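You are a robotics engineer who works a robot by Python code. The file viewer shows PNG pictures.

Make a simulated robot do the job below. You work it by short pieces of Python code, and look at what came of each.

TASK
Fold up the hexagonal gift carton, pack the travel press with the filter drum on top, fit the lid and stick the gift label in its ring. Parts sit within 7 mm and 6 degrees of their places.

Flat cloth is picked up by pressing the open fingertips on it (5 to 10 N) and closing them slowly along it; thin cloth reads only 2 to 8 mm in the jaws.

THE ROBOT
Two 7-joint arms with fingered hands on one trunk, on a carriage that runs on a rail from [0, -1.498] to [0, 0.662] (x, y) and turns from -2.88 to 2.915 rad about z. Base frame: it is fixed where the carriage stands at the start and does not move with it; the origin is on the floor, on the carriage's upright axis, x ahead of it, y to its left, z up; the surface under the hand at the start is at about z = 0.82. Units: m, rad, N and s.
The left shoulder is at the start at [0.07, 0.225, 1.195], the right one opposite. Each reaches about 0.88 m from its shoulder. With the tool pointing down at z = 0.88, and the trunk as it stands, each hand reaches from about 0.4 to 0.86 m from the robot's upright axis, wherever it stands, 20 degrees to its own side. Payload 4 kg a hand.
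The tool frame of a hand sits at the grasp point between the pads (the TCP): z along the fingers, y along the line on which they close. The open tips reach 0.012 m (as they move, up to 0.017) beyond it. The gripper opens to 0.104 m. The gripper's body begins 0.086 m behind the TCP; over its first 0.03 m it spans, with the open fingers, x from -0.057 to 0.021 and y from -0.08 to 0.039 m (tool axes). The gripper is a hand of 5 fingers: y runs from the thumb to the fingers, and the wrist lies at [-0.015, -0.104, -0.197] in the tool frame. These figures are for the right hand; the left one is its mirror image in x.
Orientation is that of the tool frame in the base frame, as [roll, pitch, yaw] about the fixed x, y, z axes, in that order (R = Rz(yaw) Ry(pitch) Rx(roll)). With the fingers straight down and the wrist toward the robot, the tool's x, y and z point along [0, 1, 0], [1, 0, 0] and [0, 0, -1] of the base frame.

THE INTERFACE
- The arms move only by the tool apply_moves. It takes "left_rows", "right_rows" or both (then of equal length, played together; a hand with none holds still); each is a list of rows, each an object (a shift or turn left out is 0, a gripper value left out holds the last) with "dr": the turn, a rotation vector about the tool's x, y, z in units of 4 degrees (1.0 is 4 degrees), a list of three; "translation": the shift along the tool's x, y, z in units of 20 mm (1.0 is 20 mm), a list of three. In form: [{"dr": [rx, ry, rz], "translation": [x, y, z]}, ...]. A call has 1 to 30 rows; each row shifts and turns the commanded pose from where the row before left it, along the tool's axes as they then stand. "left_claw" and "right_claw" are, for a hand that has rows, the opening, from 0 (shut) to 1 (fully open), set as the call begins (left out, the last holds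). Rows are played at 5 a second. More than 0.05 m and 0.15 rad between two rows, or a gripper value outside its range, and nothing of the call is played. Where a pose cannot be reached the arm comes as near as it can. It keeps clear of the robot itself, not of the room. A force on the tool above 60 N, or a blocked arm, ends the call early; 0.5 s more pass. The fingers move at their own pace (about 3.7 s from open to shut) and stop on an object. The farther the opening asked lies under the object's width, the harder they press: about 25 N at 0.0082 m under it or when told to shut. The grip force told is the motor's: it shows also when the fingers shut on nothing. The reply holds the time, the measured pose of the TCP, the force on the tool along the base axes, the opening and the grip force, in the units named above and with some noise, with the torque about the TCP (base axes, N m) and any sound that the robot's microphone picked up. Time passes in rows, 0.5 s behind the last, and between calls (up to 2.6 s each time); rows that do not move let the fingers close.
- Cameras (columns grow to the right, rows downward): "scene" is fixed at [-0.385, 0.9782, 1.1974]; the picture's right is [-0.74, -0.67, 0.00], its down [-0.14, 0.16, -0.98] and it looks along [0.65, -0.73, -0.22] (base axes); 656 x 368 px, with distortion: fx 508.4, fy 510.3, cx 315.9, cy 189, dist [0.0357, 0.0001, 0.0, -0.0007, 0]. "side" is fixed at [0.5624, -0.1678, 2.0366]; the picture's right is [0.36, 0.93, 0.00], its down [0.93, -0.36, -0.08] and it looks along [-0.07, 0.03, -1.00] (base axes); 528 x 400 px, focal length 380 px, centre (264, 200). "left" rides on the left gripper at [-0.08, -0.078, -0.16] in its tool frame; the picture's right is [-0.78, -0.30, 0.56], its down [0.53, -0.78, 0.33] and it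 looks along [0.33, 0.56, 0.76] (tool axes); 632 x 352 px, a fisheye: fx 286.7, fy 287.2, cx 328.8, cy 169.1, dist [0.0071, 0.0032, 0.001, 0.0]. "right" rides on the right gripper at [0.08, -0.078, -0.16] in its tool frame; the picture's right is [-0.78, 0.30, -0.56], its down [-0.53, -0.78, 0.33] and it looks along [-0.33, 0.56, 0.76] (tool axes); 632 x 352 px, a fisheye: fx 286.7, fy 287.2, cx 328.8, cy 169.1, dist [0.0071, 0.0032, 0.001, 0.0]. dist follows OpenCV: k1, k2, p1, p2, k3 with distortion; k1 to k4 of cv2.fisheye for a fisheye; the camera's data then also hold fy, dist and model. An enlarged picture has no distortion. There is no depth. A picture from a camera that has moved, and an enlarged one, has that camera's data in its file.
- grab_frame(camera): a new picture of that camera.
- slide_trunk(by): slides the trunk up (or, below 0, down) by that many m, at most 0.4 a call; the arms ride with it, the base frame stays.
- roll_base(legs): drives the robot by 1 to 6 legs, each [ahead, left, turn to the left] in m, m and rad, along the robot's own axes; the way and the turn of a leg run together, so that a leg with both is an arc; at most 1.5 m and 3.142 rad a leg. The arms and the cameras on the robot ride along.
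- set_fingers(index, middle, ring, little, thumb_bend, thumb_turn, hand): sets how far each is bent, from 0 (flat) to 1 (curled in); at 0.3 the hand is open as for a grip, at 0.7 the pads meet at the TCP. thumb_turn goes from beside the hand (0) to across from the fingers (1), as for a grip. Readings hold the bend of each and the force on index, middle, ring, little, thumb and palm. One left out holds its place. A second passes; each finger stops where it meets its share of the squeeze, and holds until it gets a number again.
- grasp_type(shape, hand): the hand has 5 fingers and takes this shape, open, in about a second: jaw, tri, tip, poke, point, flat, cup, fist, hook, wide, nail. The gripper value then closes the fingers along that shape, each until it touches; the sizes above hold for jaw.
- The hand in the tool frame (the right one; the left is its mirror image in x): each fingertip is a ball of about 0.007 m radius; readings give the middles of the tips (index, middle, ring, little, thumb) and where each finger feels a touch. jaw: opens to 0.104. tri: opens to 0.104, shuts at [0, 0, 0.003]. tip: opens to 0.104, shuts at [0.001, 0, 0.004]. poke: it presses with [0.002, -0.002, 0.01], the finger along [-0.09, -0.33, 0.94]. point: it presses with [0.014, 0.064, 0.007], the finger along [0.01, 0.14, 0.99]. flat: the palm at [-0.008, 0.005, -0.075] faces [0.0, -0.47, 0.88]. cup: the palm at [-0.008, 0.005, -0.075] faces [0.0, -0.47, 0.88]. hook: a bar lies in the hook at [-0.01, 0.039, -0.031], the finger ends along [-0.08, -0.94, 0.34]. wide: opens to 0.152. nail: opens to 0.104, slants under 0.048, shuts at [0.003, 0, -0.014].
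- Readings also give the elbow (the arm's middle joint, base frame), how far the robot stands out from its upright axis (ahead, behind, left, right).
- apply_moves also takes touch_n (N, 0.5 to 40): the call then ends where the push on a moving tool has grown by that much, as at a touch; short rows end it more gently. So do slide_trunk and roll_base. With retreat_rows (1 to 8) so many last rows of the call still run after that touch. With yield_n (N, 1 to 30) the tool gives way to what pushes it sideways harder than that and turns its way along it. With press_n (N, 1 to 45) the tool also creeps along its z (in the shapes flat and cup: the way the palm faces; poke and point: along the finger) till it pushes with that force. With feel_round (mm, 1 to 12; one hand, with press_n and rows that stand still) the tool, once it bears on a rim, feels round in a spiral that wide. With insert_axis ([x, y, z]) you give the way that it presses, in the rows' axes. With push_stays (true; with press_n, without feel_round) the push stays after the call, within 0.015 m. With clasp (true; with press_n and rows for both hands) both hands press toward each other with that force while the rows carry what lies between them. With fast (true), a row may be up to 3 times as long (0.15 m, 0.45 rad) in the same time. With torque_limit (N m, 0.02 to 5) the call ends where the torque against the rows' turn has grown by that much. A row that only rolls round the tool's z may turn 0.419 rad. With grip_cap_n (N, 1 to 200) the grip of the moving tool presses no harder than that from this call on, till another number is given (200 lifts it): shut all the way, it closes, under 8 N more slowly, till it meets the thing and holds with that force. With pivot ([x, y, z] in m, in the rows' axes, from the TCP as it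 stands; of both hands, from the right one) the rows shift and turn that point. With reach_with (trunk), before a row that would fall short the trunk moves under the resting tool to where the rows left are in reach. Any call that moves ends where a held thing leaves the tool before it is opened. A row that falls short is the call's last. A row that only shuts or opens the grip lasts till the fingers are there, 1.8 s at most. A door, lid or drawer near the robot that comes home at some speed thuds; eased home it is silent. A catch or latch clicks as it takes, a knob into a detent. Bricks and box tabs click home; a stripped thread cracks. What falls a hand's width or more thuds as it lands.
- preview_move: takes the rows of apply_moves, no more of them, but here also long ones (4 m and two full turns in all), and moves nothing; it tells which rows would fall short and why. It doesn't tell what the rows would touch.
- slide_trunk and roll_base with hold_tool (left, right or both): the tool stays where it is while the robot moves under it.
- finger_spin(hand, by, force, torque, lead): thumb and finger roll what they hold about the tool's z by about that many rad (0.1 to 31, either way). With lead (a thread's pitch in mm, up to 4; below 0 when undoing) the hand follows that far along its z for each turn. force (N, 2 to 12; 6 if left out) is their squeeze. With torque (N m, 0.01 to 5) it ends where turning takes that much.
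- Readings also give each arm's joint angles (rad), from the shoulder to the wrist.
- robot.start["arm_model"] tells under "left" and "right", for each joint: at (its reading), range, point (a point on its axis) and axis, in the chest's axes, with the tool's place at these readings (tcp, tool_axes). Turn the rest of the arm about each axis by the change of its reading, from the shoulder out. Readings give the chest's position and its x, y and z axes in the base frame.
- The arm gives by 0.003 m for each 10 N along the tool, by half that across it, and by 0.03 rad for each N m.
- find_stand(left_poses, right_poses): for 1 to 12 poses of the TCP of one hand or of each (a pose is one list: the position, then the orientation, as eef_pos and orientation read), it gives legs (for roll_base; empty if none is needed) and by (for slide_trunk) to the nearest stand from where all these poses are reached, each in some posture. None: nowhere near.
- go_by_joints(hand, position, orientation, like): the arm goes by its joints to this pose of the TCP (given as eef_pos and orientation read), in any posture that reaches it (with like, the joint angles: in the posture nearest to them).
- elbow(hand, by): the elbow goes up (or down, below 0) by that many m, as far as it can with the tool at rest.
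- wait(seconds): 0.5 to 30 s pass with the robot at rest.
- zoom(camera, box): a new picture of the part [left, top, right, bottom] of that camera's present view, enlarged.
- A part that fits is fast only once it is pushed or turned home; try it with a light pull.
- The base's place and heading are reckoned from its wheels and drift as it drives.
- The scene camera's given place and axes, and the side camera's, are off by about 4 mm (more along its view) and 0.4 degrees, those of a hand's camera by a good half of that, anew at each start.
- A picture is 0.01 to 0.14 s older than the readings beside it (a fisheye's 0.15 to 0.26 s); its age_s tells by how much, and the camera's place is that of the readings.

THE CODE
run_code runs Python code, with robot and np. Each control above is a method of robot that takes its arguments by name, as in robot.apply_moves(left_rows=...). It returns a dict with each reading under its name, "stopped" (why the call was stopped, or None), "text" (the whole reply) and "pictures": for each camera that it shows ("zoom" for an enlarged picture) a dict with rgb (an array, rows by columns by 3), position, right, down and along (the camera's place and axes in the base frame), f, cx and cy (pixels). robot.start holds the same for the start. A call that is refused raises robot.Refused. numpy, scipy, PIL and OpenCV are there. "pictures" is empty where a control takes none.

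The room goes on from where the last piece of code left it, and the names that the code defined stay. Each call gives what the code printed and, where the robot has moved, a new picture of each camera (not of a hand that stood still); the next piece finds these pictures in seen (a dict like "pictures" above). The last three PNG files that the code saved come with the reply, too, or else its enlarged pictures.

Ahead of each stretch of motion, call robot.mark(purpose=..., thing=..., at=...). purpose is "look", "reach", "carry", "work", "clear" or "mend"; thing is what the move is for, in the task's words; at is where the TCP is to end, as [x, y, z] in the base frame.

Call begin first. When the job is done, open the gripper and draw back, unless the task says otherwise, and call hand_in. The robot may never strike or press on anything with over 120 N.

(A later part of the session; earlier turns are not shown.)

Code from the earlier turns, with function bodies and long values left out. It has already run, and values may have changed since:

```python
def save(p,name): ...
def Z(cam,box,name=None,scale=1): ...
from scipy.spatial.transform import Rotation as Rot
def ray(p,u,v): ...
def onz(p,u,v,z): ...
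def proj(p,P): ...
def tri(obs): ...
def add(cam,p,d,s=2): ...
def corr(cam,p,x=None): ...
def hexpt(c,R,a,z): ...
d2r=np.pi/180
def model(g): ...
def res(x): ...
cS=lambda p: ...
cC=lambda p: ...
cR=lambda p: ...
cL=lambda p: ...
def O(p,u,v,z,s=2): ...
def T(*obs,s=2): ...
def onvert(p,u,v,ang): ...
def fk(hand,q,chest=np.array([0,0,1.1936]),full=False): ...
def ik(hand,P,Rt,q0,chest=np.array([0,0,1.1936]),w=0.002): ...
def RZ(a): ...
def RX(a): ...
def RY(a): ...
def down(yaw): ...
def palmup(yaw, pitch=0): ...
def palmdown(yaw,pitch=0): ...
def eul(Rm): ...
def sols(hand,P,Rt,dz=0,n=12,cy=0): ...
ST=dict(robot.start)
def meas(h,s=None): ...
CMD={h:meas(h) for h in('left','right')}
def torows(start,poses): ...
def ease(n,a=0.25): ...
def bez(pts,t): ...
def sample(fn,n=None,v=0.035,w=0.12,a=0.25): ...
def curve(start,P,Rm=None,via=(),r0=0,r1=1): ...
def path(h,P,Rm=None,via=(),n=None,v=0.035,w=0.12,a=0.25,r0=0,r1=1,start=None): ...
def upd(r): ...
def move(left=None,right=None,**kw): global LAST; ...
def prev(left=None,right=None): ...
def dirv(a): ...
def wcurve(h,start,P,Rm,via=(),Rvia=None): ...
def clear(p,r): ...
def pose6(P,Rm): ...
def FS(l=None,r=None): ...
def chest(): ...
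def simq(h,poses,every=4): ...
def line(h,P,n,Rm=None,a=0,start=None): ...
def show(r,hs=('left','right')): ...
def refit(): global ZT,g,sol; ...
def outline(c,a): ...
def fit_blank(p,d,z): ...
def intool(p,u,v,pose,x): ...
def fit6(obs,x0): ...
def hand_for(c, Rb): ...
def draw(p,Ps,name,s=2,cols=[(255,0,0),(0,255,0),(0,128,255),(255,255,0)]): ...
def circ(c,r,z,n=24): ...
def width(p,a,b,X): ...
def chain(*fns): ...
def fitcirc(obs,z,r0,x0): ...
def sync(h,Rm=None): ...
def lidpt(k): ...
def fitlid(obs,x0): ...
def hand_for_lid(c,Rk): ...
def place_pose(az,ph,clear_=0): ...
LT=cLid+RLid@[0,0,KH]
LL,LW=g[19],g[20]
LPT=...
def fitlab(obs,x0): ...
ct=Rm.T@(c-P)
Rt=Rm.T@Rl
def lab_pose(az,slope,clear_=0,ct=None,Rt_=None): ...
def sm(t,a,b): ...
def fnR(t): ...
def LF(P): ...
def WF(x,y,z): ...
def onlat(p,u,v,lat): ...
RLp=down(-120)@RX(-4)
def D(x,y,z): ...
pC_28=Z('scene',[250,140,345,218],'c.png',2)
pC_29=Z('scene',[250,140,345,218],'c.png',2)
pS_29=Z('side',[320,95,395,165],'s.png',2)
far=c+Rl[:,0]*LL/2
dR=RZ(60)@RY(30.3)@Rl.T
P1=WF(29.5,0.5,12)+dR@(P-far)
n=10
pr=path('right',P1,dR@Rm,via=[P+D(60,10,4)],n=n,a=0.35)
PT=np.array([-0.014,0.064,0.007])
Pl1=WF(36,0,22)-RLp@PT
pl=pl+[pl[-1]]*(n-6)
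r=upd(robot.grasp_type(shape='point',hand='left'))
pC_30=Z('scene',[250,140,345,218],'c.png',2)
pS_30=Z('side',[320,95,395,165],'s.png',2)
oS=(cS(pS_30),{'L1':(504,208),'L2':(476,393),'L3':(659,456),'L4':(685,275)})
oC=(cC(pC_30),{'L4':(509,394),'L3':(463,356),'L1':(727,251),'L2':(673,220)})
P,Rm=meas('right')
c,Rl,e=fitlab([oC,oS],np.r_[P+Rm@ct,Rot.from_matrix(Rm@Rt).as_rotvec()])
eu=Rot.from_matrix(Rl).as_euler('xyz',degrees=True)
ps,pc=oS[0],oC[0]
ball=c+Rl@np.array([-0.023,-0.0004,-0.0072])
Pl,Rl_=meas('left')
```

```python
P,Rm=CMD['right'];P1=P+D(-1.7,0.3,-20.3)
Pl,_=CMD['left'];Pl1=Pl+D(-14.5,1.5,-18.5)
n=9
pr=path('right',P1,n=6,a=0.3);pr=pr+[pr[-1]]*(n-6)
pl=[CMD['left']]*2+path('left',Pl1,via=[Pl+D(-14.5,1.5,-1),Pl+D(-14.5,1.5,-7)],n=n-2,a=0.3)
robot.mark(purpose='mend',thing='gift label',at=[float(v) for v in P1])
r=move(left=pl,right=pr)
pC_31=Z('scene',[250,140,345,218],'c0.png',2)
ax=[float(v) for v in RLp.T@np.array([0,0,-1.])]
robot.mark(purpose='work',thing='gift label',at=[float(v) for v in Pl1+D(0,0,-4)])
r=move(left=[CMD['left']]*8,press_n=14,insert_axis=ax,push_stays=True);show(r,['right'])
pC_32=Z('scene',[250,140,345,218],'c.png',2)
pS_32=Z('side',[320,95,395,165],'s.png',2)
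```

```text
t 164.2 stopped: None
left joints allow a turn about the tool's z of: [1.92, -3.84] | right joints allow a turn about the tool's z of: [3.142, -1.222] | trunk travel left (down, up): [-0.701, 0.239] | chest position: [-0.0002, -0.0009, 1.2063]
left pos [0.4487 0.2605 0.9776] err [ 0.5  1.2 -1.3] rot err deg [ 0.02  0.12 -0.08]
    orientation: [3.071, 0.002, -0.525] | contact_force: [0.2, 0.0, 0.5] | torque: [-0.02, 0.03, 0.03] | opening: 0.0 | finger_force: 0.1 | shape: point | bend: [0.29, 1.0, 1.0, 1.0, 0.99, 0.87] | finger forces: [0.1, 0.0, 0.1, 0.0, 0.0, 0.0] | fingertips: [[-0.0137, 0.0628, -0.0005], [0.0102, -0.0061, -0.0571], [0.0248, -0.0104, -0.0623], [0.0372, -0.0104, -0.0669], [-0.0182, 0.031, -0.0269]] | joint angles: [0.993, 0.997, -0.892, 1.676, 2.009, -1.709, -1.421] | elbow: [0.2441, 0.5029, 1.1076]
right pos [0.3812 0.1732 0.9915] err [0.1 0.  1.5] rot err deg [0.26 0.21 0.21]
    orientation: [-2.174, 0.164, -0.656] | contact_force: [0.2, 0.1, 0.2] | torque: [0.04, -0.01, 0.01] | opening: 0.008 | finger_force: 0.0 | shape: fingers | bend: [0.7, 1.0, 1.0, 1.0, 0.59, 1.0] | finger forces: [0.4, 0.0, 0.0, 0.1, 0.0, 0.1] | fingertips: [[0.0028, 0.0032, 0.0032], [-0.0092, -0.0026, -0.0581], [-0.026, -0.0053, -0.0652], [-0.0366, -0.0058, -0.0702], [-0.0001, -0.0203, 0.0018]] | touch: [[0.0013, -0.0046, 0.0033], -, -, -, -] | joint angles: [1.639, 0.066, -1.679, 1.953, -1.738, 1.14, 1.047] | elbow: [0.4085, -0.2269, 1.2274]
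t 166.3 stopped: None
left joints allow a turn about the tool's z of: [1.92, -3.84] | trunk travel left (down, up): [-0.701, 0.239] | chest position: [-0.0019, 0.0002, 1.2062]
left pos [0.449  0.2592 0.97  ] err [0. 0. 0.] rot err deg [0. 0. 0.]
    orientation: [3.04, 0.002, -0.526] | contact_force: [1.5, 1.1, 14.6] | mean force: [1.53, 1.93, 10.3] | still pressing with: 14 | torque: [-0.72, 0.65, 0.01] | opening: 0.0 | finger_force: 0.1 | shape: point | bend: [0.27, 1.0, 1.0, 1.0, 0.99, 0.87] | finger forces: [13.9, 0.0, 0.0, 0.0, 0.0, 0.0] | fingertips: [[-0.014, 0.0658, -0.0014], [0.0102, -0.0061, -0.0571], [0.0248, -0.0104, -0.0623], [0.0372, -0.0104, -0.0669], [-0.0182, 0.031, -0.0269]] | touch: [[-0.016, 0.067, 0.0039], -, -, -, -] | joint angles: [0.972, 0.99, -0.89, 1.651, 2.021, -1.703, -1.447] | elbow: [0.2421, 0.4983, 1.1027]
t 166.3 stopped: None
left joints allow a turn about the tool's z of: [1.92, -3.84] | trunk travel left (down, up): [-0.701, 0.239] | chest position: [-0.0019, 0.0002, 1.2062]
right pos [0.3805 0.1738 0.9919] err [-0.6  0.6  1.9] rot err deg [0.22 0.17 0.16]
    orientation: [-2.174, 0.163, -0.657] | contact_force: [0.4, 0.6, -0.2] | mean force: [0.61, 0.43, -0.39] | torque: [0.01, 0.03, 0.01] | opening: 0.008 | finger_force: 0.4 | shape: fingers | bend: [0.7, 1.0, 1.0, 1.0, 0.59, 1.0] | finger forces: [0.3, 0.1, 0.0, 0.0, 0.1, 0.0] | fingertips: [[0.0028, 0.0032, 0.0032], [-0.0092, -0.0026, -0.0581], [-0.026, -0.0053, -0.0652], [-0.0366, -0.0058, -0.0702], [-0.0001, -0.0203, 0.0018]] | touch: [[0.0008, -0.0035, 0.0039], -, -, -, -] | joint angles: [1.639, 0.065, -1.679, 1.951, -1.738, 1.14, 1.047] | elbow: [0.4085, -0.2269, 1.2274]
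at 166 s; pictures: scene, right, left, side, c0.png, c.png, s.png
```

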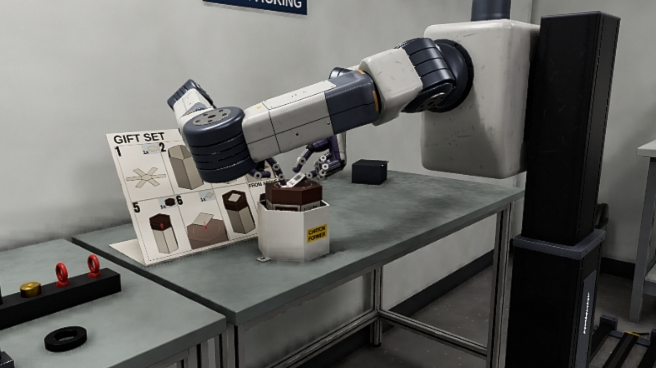

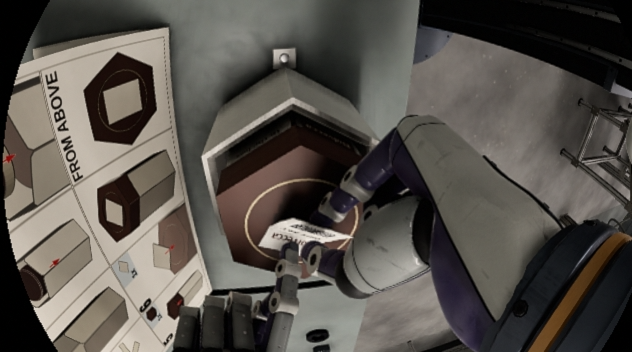

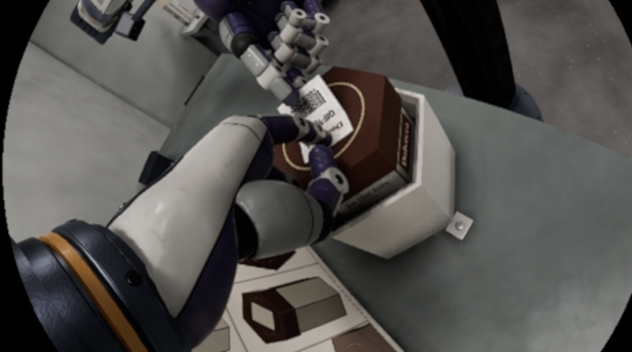

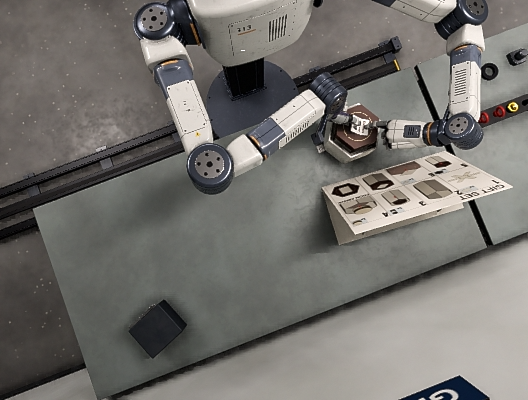

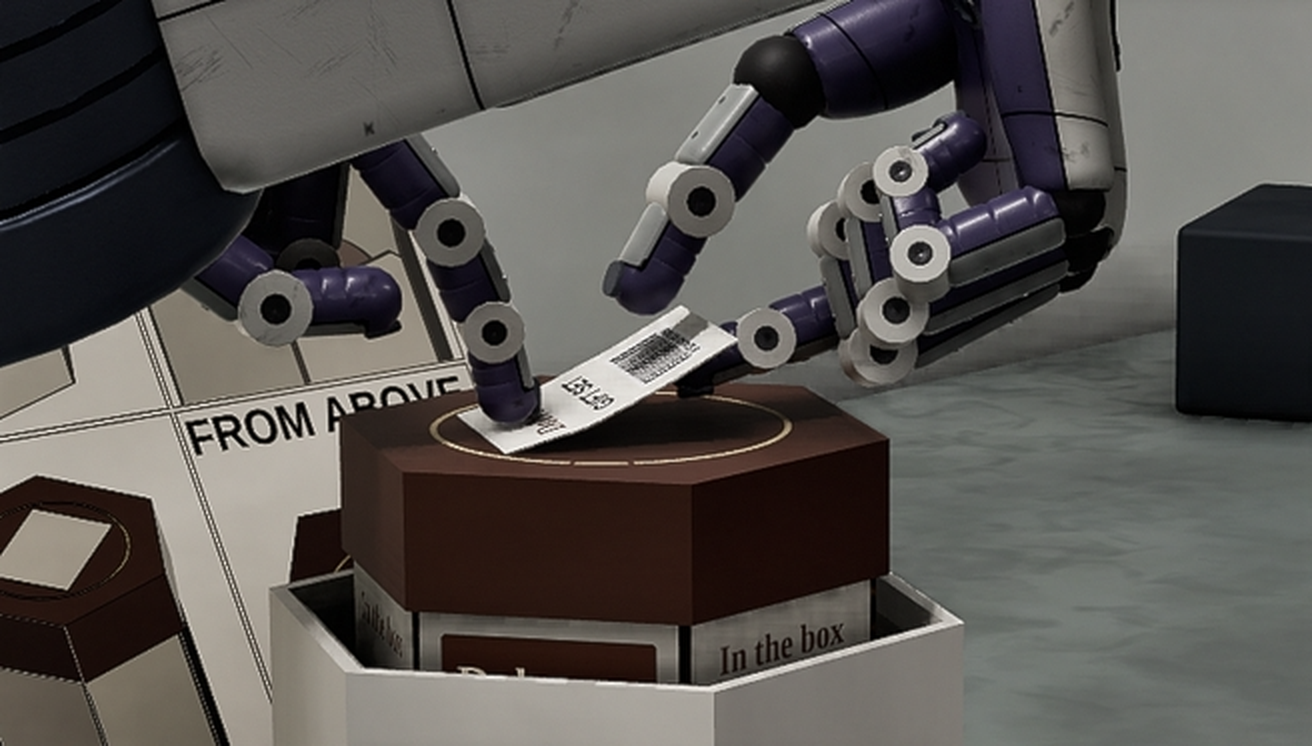

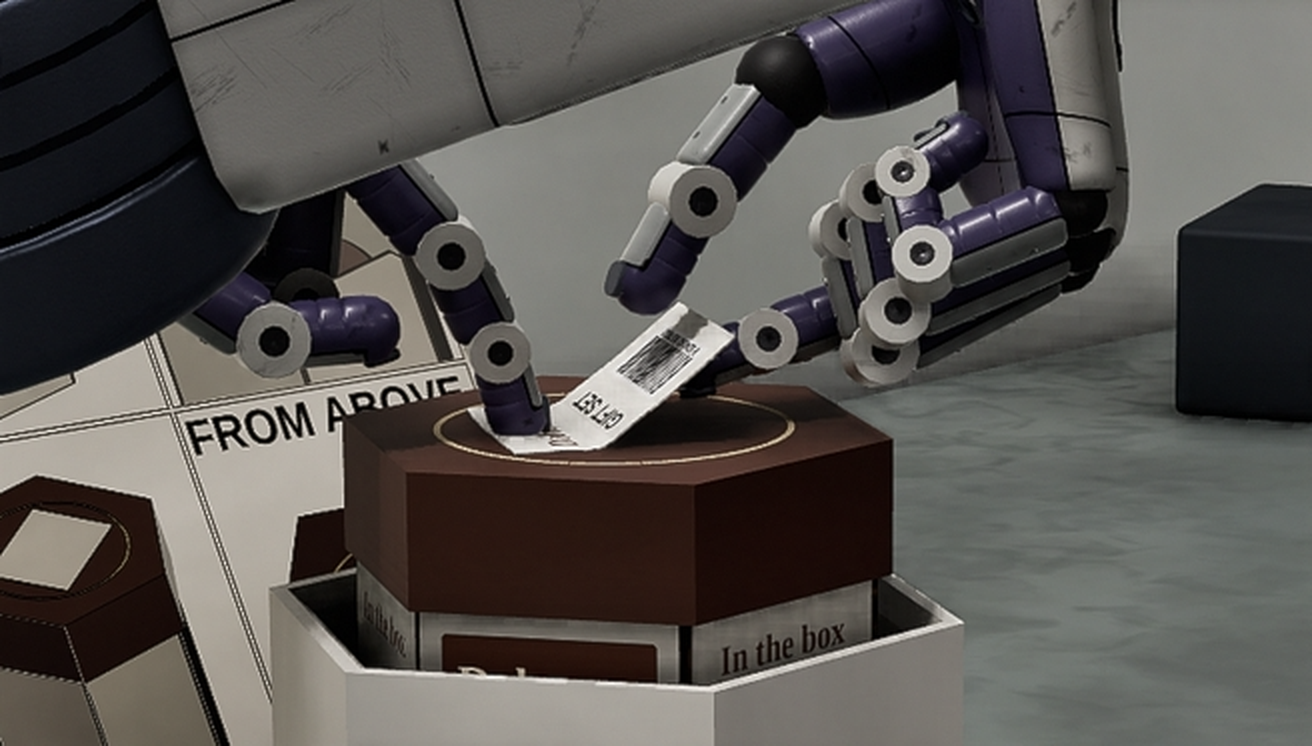

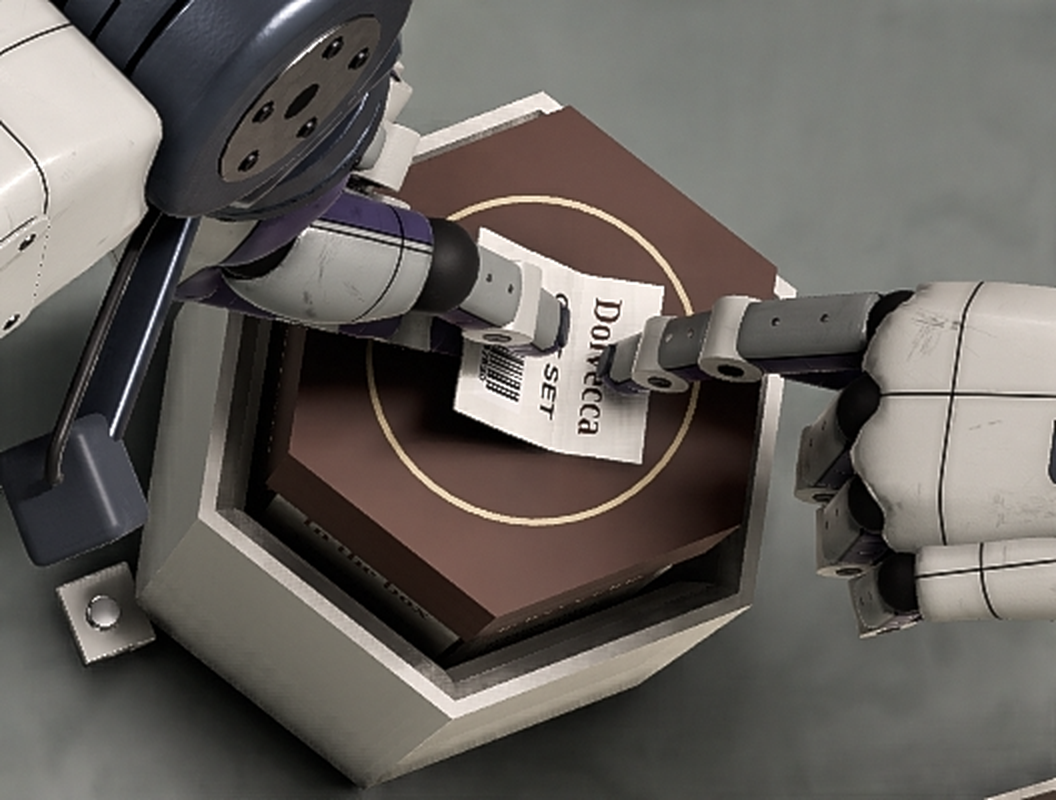

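```python
P,Rm=CMD['right']
robot.mark(purpose='clear',thing='gift label',at=[float(v) for v in P+D(-100,-15,25)])
r=move(right=line('right',P+D(-6,0,0),5),touch_n=3);show(r,['left'])
pC_33=Z('scene',[250,140,345,218],'c.png',2)
pS_33=Z('side',[320,95,395,165],'s.png',2)
pR_33=Z('right',[240,130,400,290],'r.png',2)
```

```text
t 168.4 stopped: None
right joints allow a turn about the tool's z of: [3.142, -1.396] | trunk travel left (down, up): [-0.701, 0.239] | chest position: [-0.0012, -0.001, 1.2079]
right pos [0.377  0.1674 0.9912] err [-1.1 -0.6  1.2] rot err deg [0.32 0.02 0.19]
    orientation: [-2.171, 0.162, -0.656] | contact_force: [-0.2, -0.1, 0.5] | torque: [0.0, -0.01, -0.01] | opening: 0.009 | finger_force: 0.1 | shape: fingers | bend: [0.7, 1.0, 1.0, 1.0, 0.62, 1.0] | finger forces: [0.0, 0.0, 0.0, 0.0, 0.1, 0.1] | fingertips: [[0.0028, 0.0032, 0.0032], [-0.0092, -0.0026, -0.0581], [-0.026, -0.0053, -0.0652], [-0.0366, -0.0058, -0.0702], [-0.0011, -0.0205, 0.0032]] | joint angles: [1.642, 0.079, -1.691, 1.974, -1.745, 1.129, 1.058] | elbow: [0.4119, -0.2324, 1.2296]
t 168.4 stopped: None
right joints allow a turn about the tool's z of: [3.142, -1.396] | trunk travel left (down, up): [-0.701, 0.239] | chest position: [-0.0012, -0.001, 1.2079]
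left pos [0.4473 0.2575 0.971 ] err [-1.7 -1.7  1. ] rot err deg [0.03 0.05 0.11]
    orientation: [3.04, 0.003, -0.524] | contact_force: [-0.5, -0.4, 14.9] | still pressing with: 14 | torque: [-0.7, 0.69, -0.05] | opening: 0.096 | finger_force: 0.1 | shape: point | bend: [0.29, 1.0, 1.0, 1.0, 0.99, 0.87] | finger forces: [14.7, 0.0, 0.1, 0.0, 0.0, 0.0] | fingertips: [[-0.0137, 0.0625, -0.0013], [0.0102, -0.0061, -0.0571], [0.0248, -0.0104, -0.0623], [0.0372, -0.0104, -0.0669], [-0.0182, 0.031, -0.0269]] | touch: [[-0.0165, 0.0659, 0.0041], -, -, -, -] | joint angles: [0.969, 0.99, -0.892, 1.651, 2.021, -1.702, -1.449] | elbow: [0.2433, 0.5032, 1.105]
at 168 s; pictures: scene, right, left, side, c.png, s.png, r.png
```

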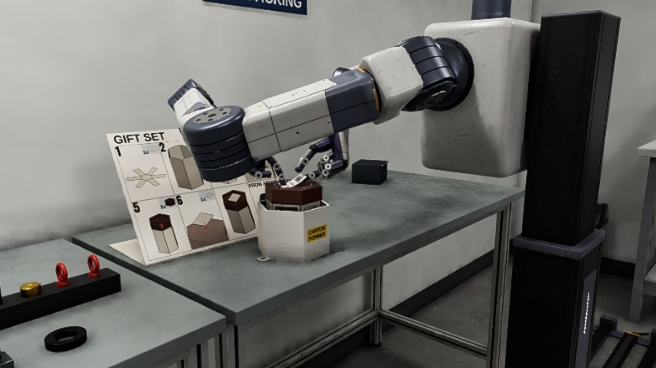

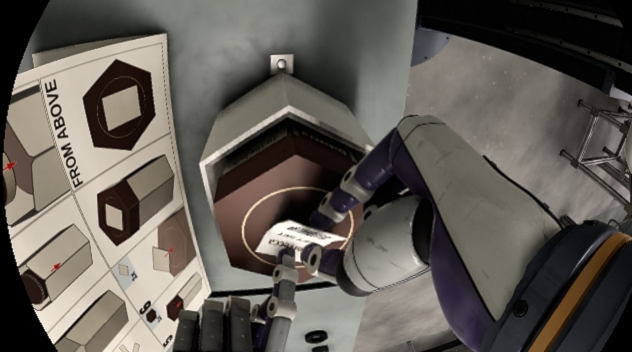

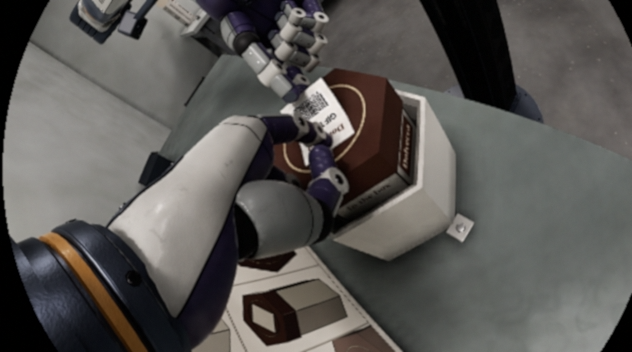

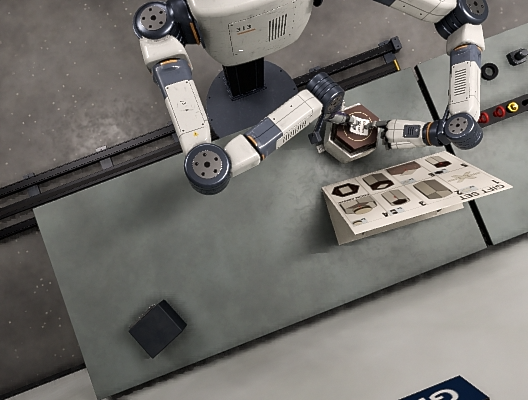

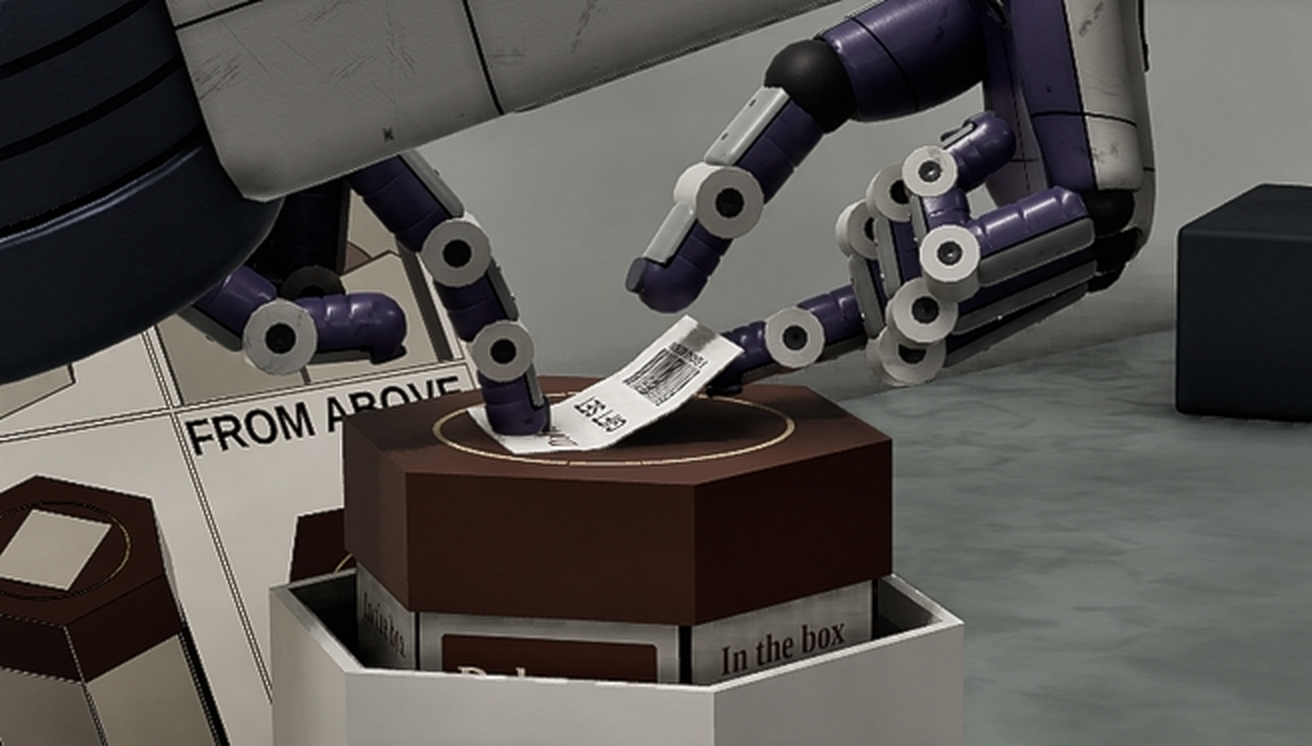

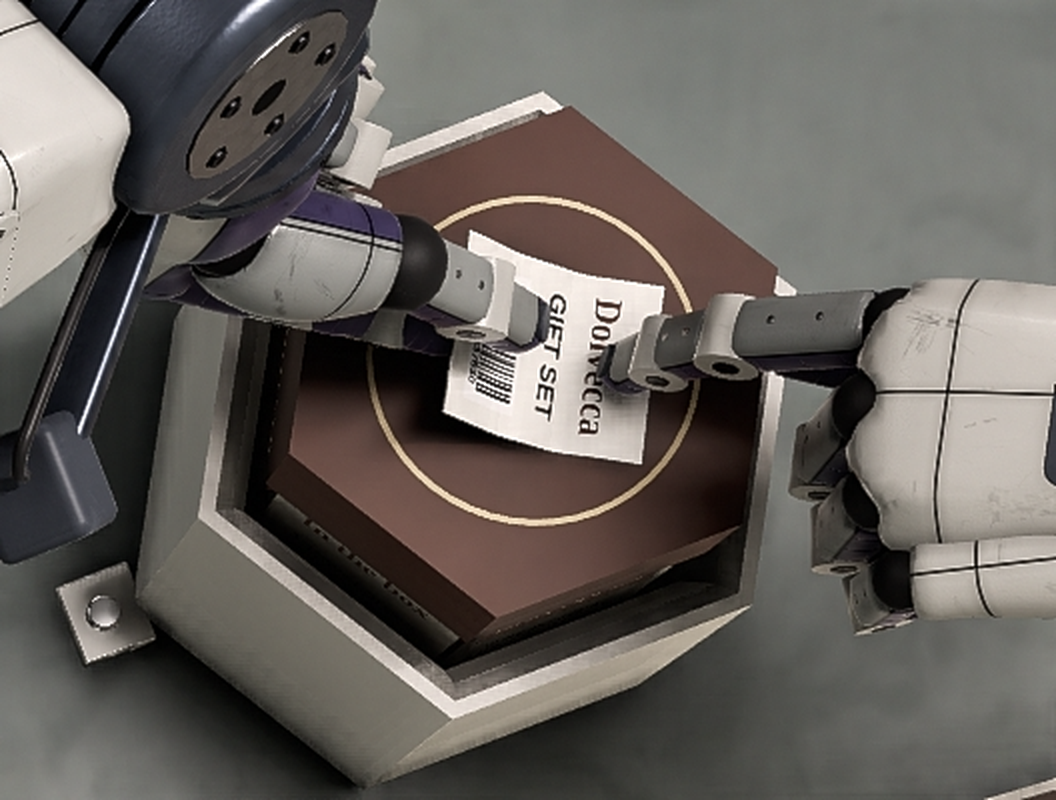

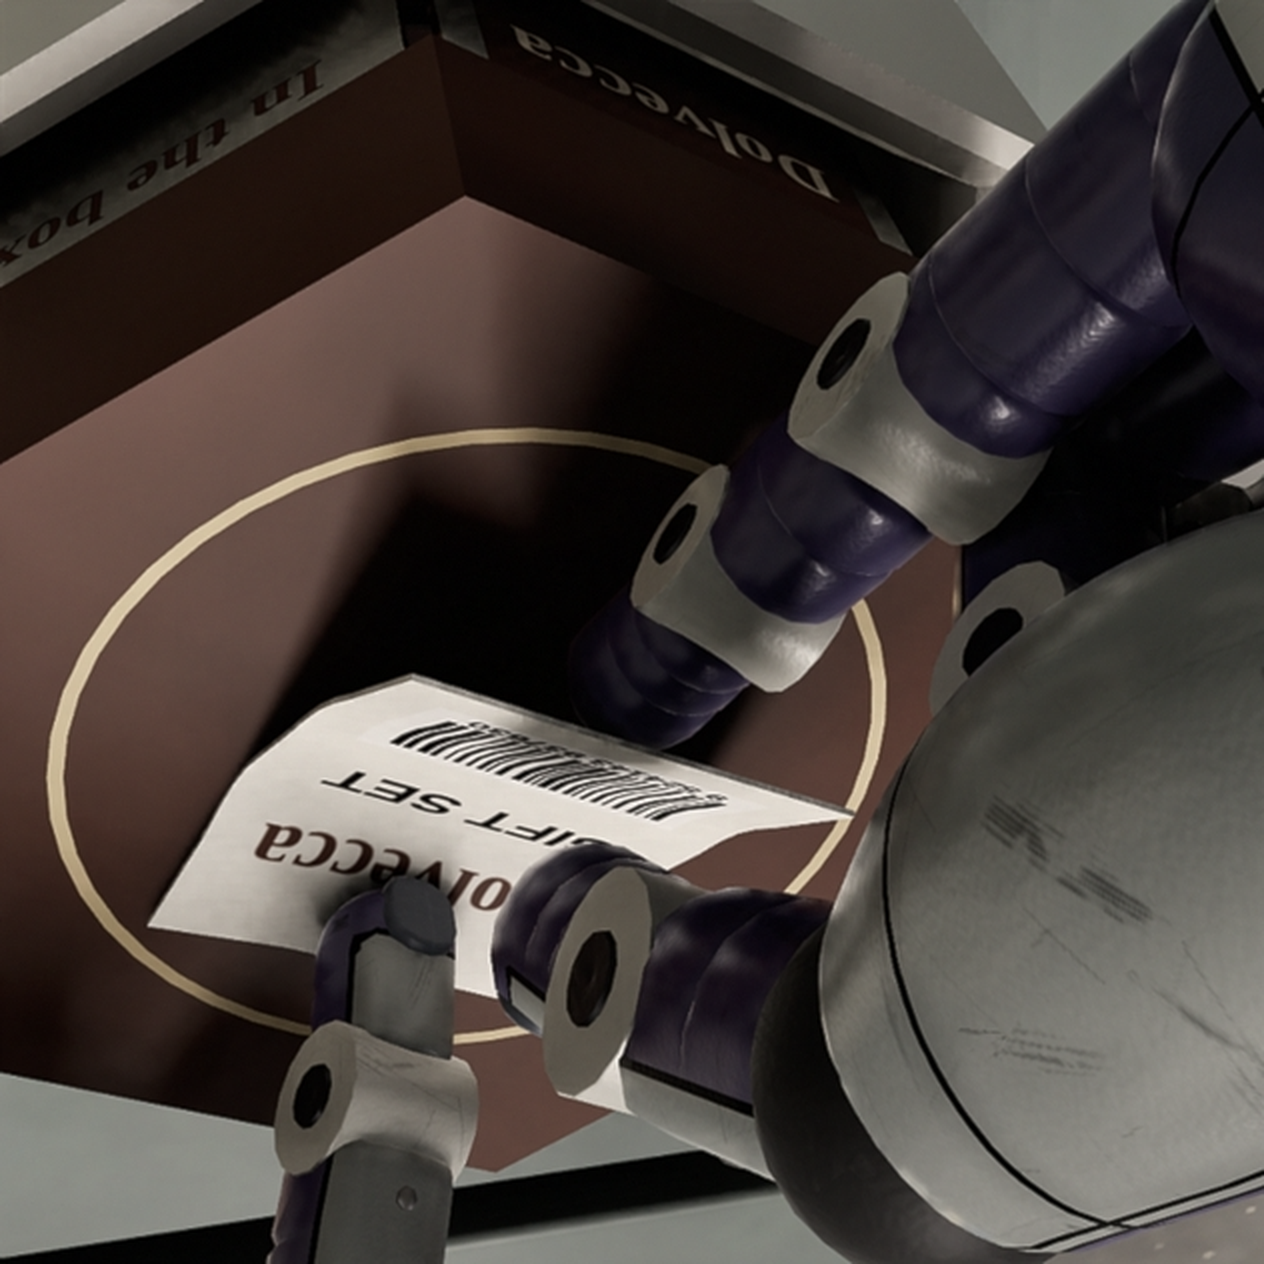

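```python
P,Rm=CMD['right']
P1=P+D(-95,-15,28)
r=move(right=path('right',P1,via=[P+D(-45,0,5)],n=8,a=0.35))
ps,pc=cS(pS_33),cC(pC_33)
for k,a,b in [('L4',(665,286),(514,454)),('L3',(641,464),(468,412)),('lid150',(570,105),(695,485)),('lid330',(496,618),(543,376))]:
    t=T((ps,*a),(pc,*b));print(k,LF(t[0]),np.round(t[1],4))
print('L tip',LF(T((pc,515,408),(ps,630,372))[0]))
pC_34=Z('scene',[250,140,345,218],'c.png',2)
pS_34=Z('side',[320,95,395,165],'s.png',2)
```

```text
t 170.4 stopped: None
right joints allow a turn about the tool's z of: [3.142, -1.222] | trunk travel left (down, up): [-0.701, 0.239] | chest position: [-0.0012, -0.0011, 1.2059]
right pos [0.3427 0.0788 1.02  ] err [-0.9  0.6  2. ] rot err deg [0.36 0.06 0.24]
    orientation: [-2.171, 0.163, -0.655] | contact_force: [-0.5, -0.5, -1.2] | torque: [0.02, -0.01, -0.04] | opening: 0.0089 | finger_force: 0.0 | shape: fingers | bend: [0.7, 1.0, 1.0, 1.0, 0.62, 1.0] | finger forces: [0.0, 0.0, 0.0, 0.0, 0.0, 0.0] | fingertips: [[0.0028, 0.0032, 0.0032], [-0.0092, -0.0026, -0.0581], [-0.026, -0.0053, -0.0652], [-0.0366, -0.0058, -0.0702], [-0.0011, -0.0205, 0.0032]] | joint angles: [1.716, 0.328, -1.653, 2.293, -1.705, 1.159, 1.124] | elbow: [0.3941, -0.3162, 1.2524]
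L4 [29.2 24.5  0.5] [0.0002 0.0002]
L3 [ 28.9 -21.6   1.4] [0.0001 0.0001]
lid150 [-0.9 66.9  0.1] [0.0001 0.0001]
lid330 [ -1.  -65.7  -0. ] [0. 0.]
L tip [22.4 -0.4  5.9]
at 170 s; pictures: scene, right, left, side, c.png, s.png
```

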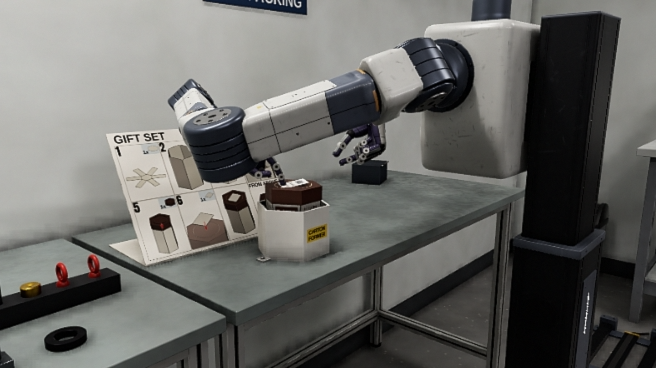

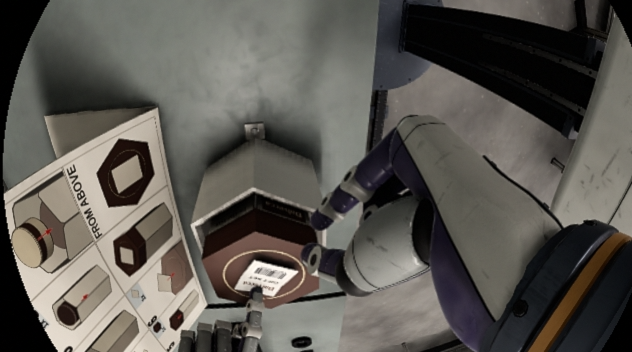

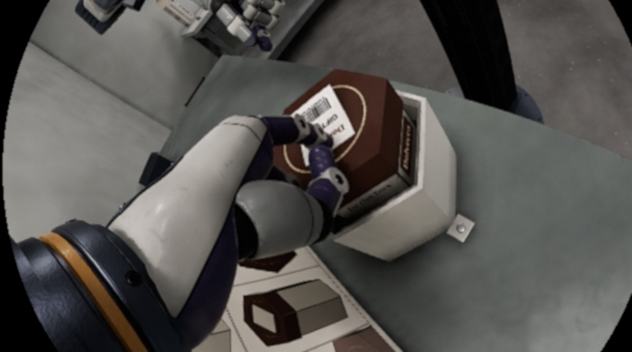

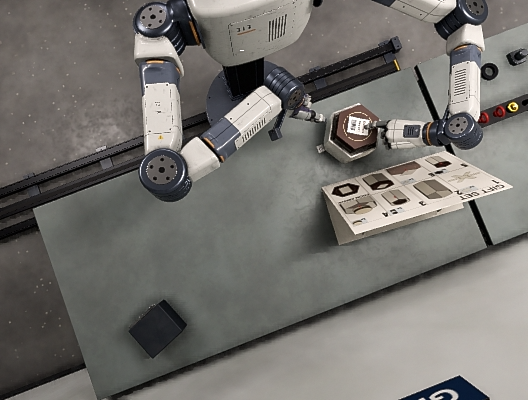

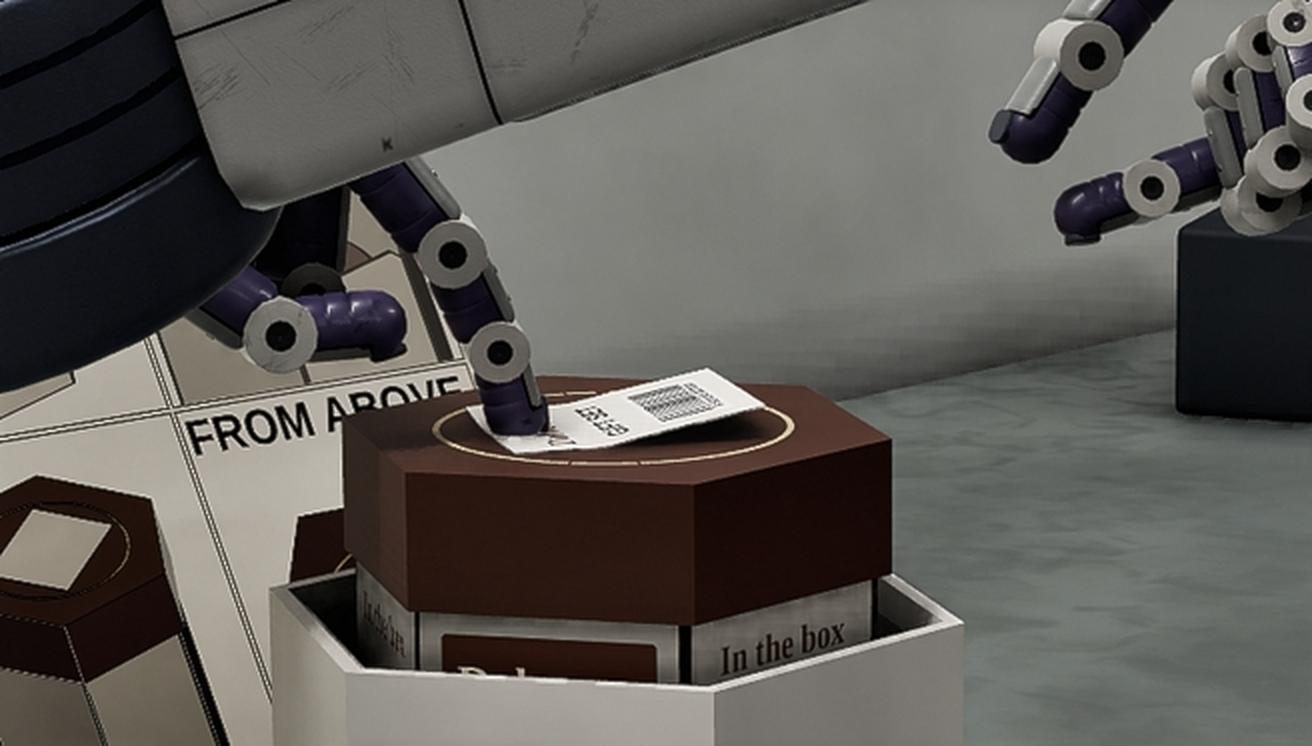

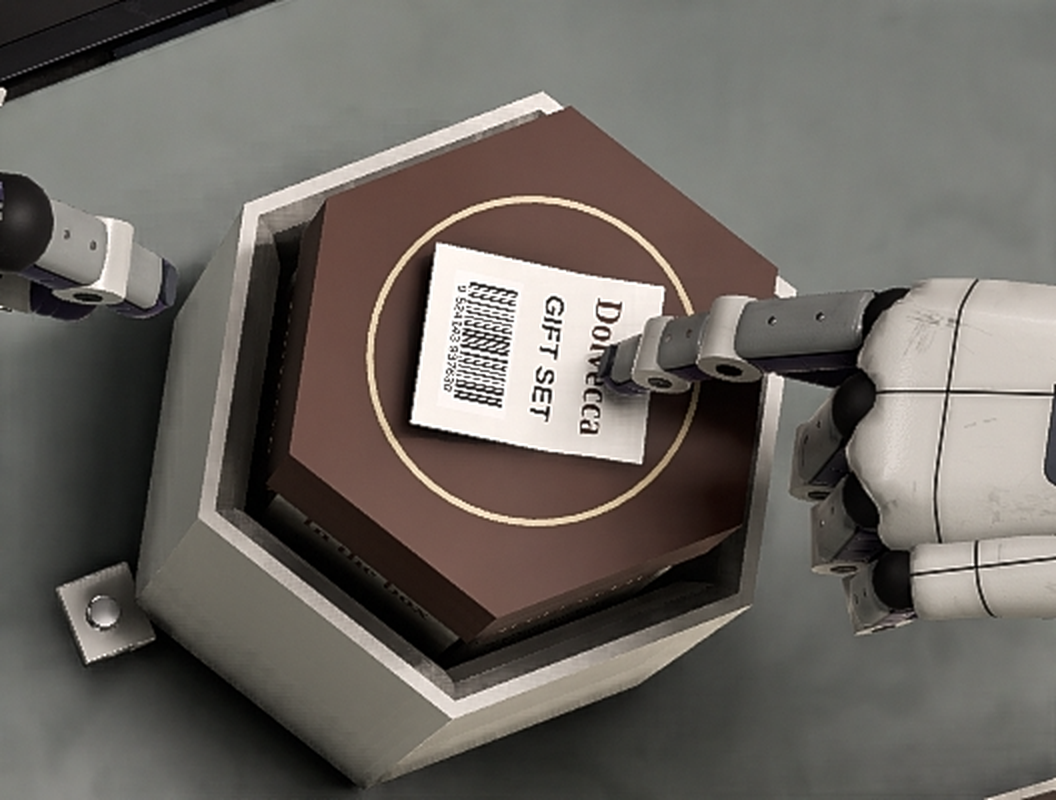

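```python
Pc=np.array([0.4485,0.2595,0.9655]);CMD['left']=(Pc,RLp)
P1=Pc+D(-21,0.5,12)
robot.mark(purpose='work',thing='gift label',at=[float(v) for v in P1+D(0,0,-7)])
r=move(left=path('left',P1,via=[Pc+D(0,0,16),Pc+D(-4,0,19)],n=6,a=0.25))
pC_35=Z('scene',[250,140,345,218],'c0.png',2)
r=move(left=[CMD['left']]*9,press_n=14,insert_axis=ax,push_stays=True)
pC_36=Z('scene',[250,140,345,218],'c.png',2)
pS_36=Z('side',[320,95,395,165],'s.png',2)
```

```text
t 172.1 stopped: None
left joints allow a turn about the tool's z of: [1.92, -3.84] | trunk travel left (down, up): [-0.701, 0.239] | chest position: [0.0002, -0.0003, 1.2061]
left pos [0.4384 0.2424 0.9761] err [ 0.8  0.8 -1.4] rot err deg [-0.25  0.34 -0.02]
    orientation: [3.065, 0.003, -0.524] | contact_force: [1.1, -0.1, 2.9] | torque: [-0.08, 0.12, -0.01] | opening: 0.096 | finger_force: 0.0 | shape: point | bend: [0.33, 1.0, 1.0, 1.0, 0.99, 0.87] | finger forces: [2.5, 0.1, 0.0, 0.0, 0.1, 0.0] | fingertips: [[-0.0122, 0.0574, 0.0014], [0.0102, -0.0061, -0.0571], [0.0248, -0.0104, -0.0623], [0.0372, -0.0104, -0.0669], [-0.0182, 0.031, -0.0269]] | touch: [[-0.0143, 0.0597, 0.0088], -, -, -, -] | joint angles: [0.974, 0.988, -0.887, 1.735, 2.005, -1.674, -1.37] | elbow: [0.2416, 0.5009, 1.1065]
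t 174.4 stopped: None
left joints allow a turn about the tool's z of: [1.92, -3.84] | trunk travel left (down, up): [-0.701, 0.239] | chest position: [-0.0008, -0.0005, 1.2064]
left pos [0.4383 0.2417 0.9692] err [0. 0. 0.] rot err deg [0. 0. 0.]
    orientation: [3.042, -0.001, -0.524] | contact_force: [-0.4, 1.2, 14.4] | mean force: [1.46, 1.82, 10.6] | still pressing with: 14 | torque: [-0.76, 0.72, -0.01] | opening: 0.0001 | finger_force: 0.0 | shape: point | bend: [0.27, 1.0, 1.0, 1.0, 0.99, 0.87] | finger forces: [15.0, 0.0, 0.1, 0.1, 0.0, 0.0] | fingertips: [[-0.0136, 0.065, -0.001], [0.0102, -0.0061, -0.0571], [0.0248, -0.0104, -0.0623], [0.0372, -0.0104, -0.0669], [-0.0182, 0.031, -0.0269]] | touch: [[-0.0157, 0.067, 0.0035], -, -, -, -] | joint angles: [0.953, 0.984, -0.885, 1.716, 2.016, -1.669, -1.395] | elbow: [0.2426, 0.4995, 1.0989]
at 174 s; pictures: scene, left, side, c0.png, c.png, s.png
```

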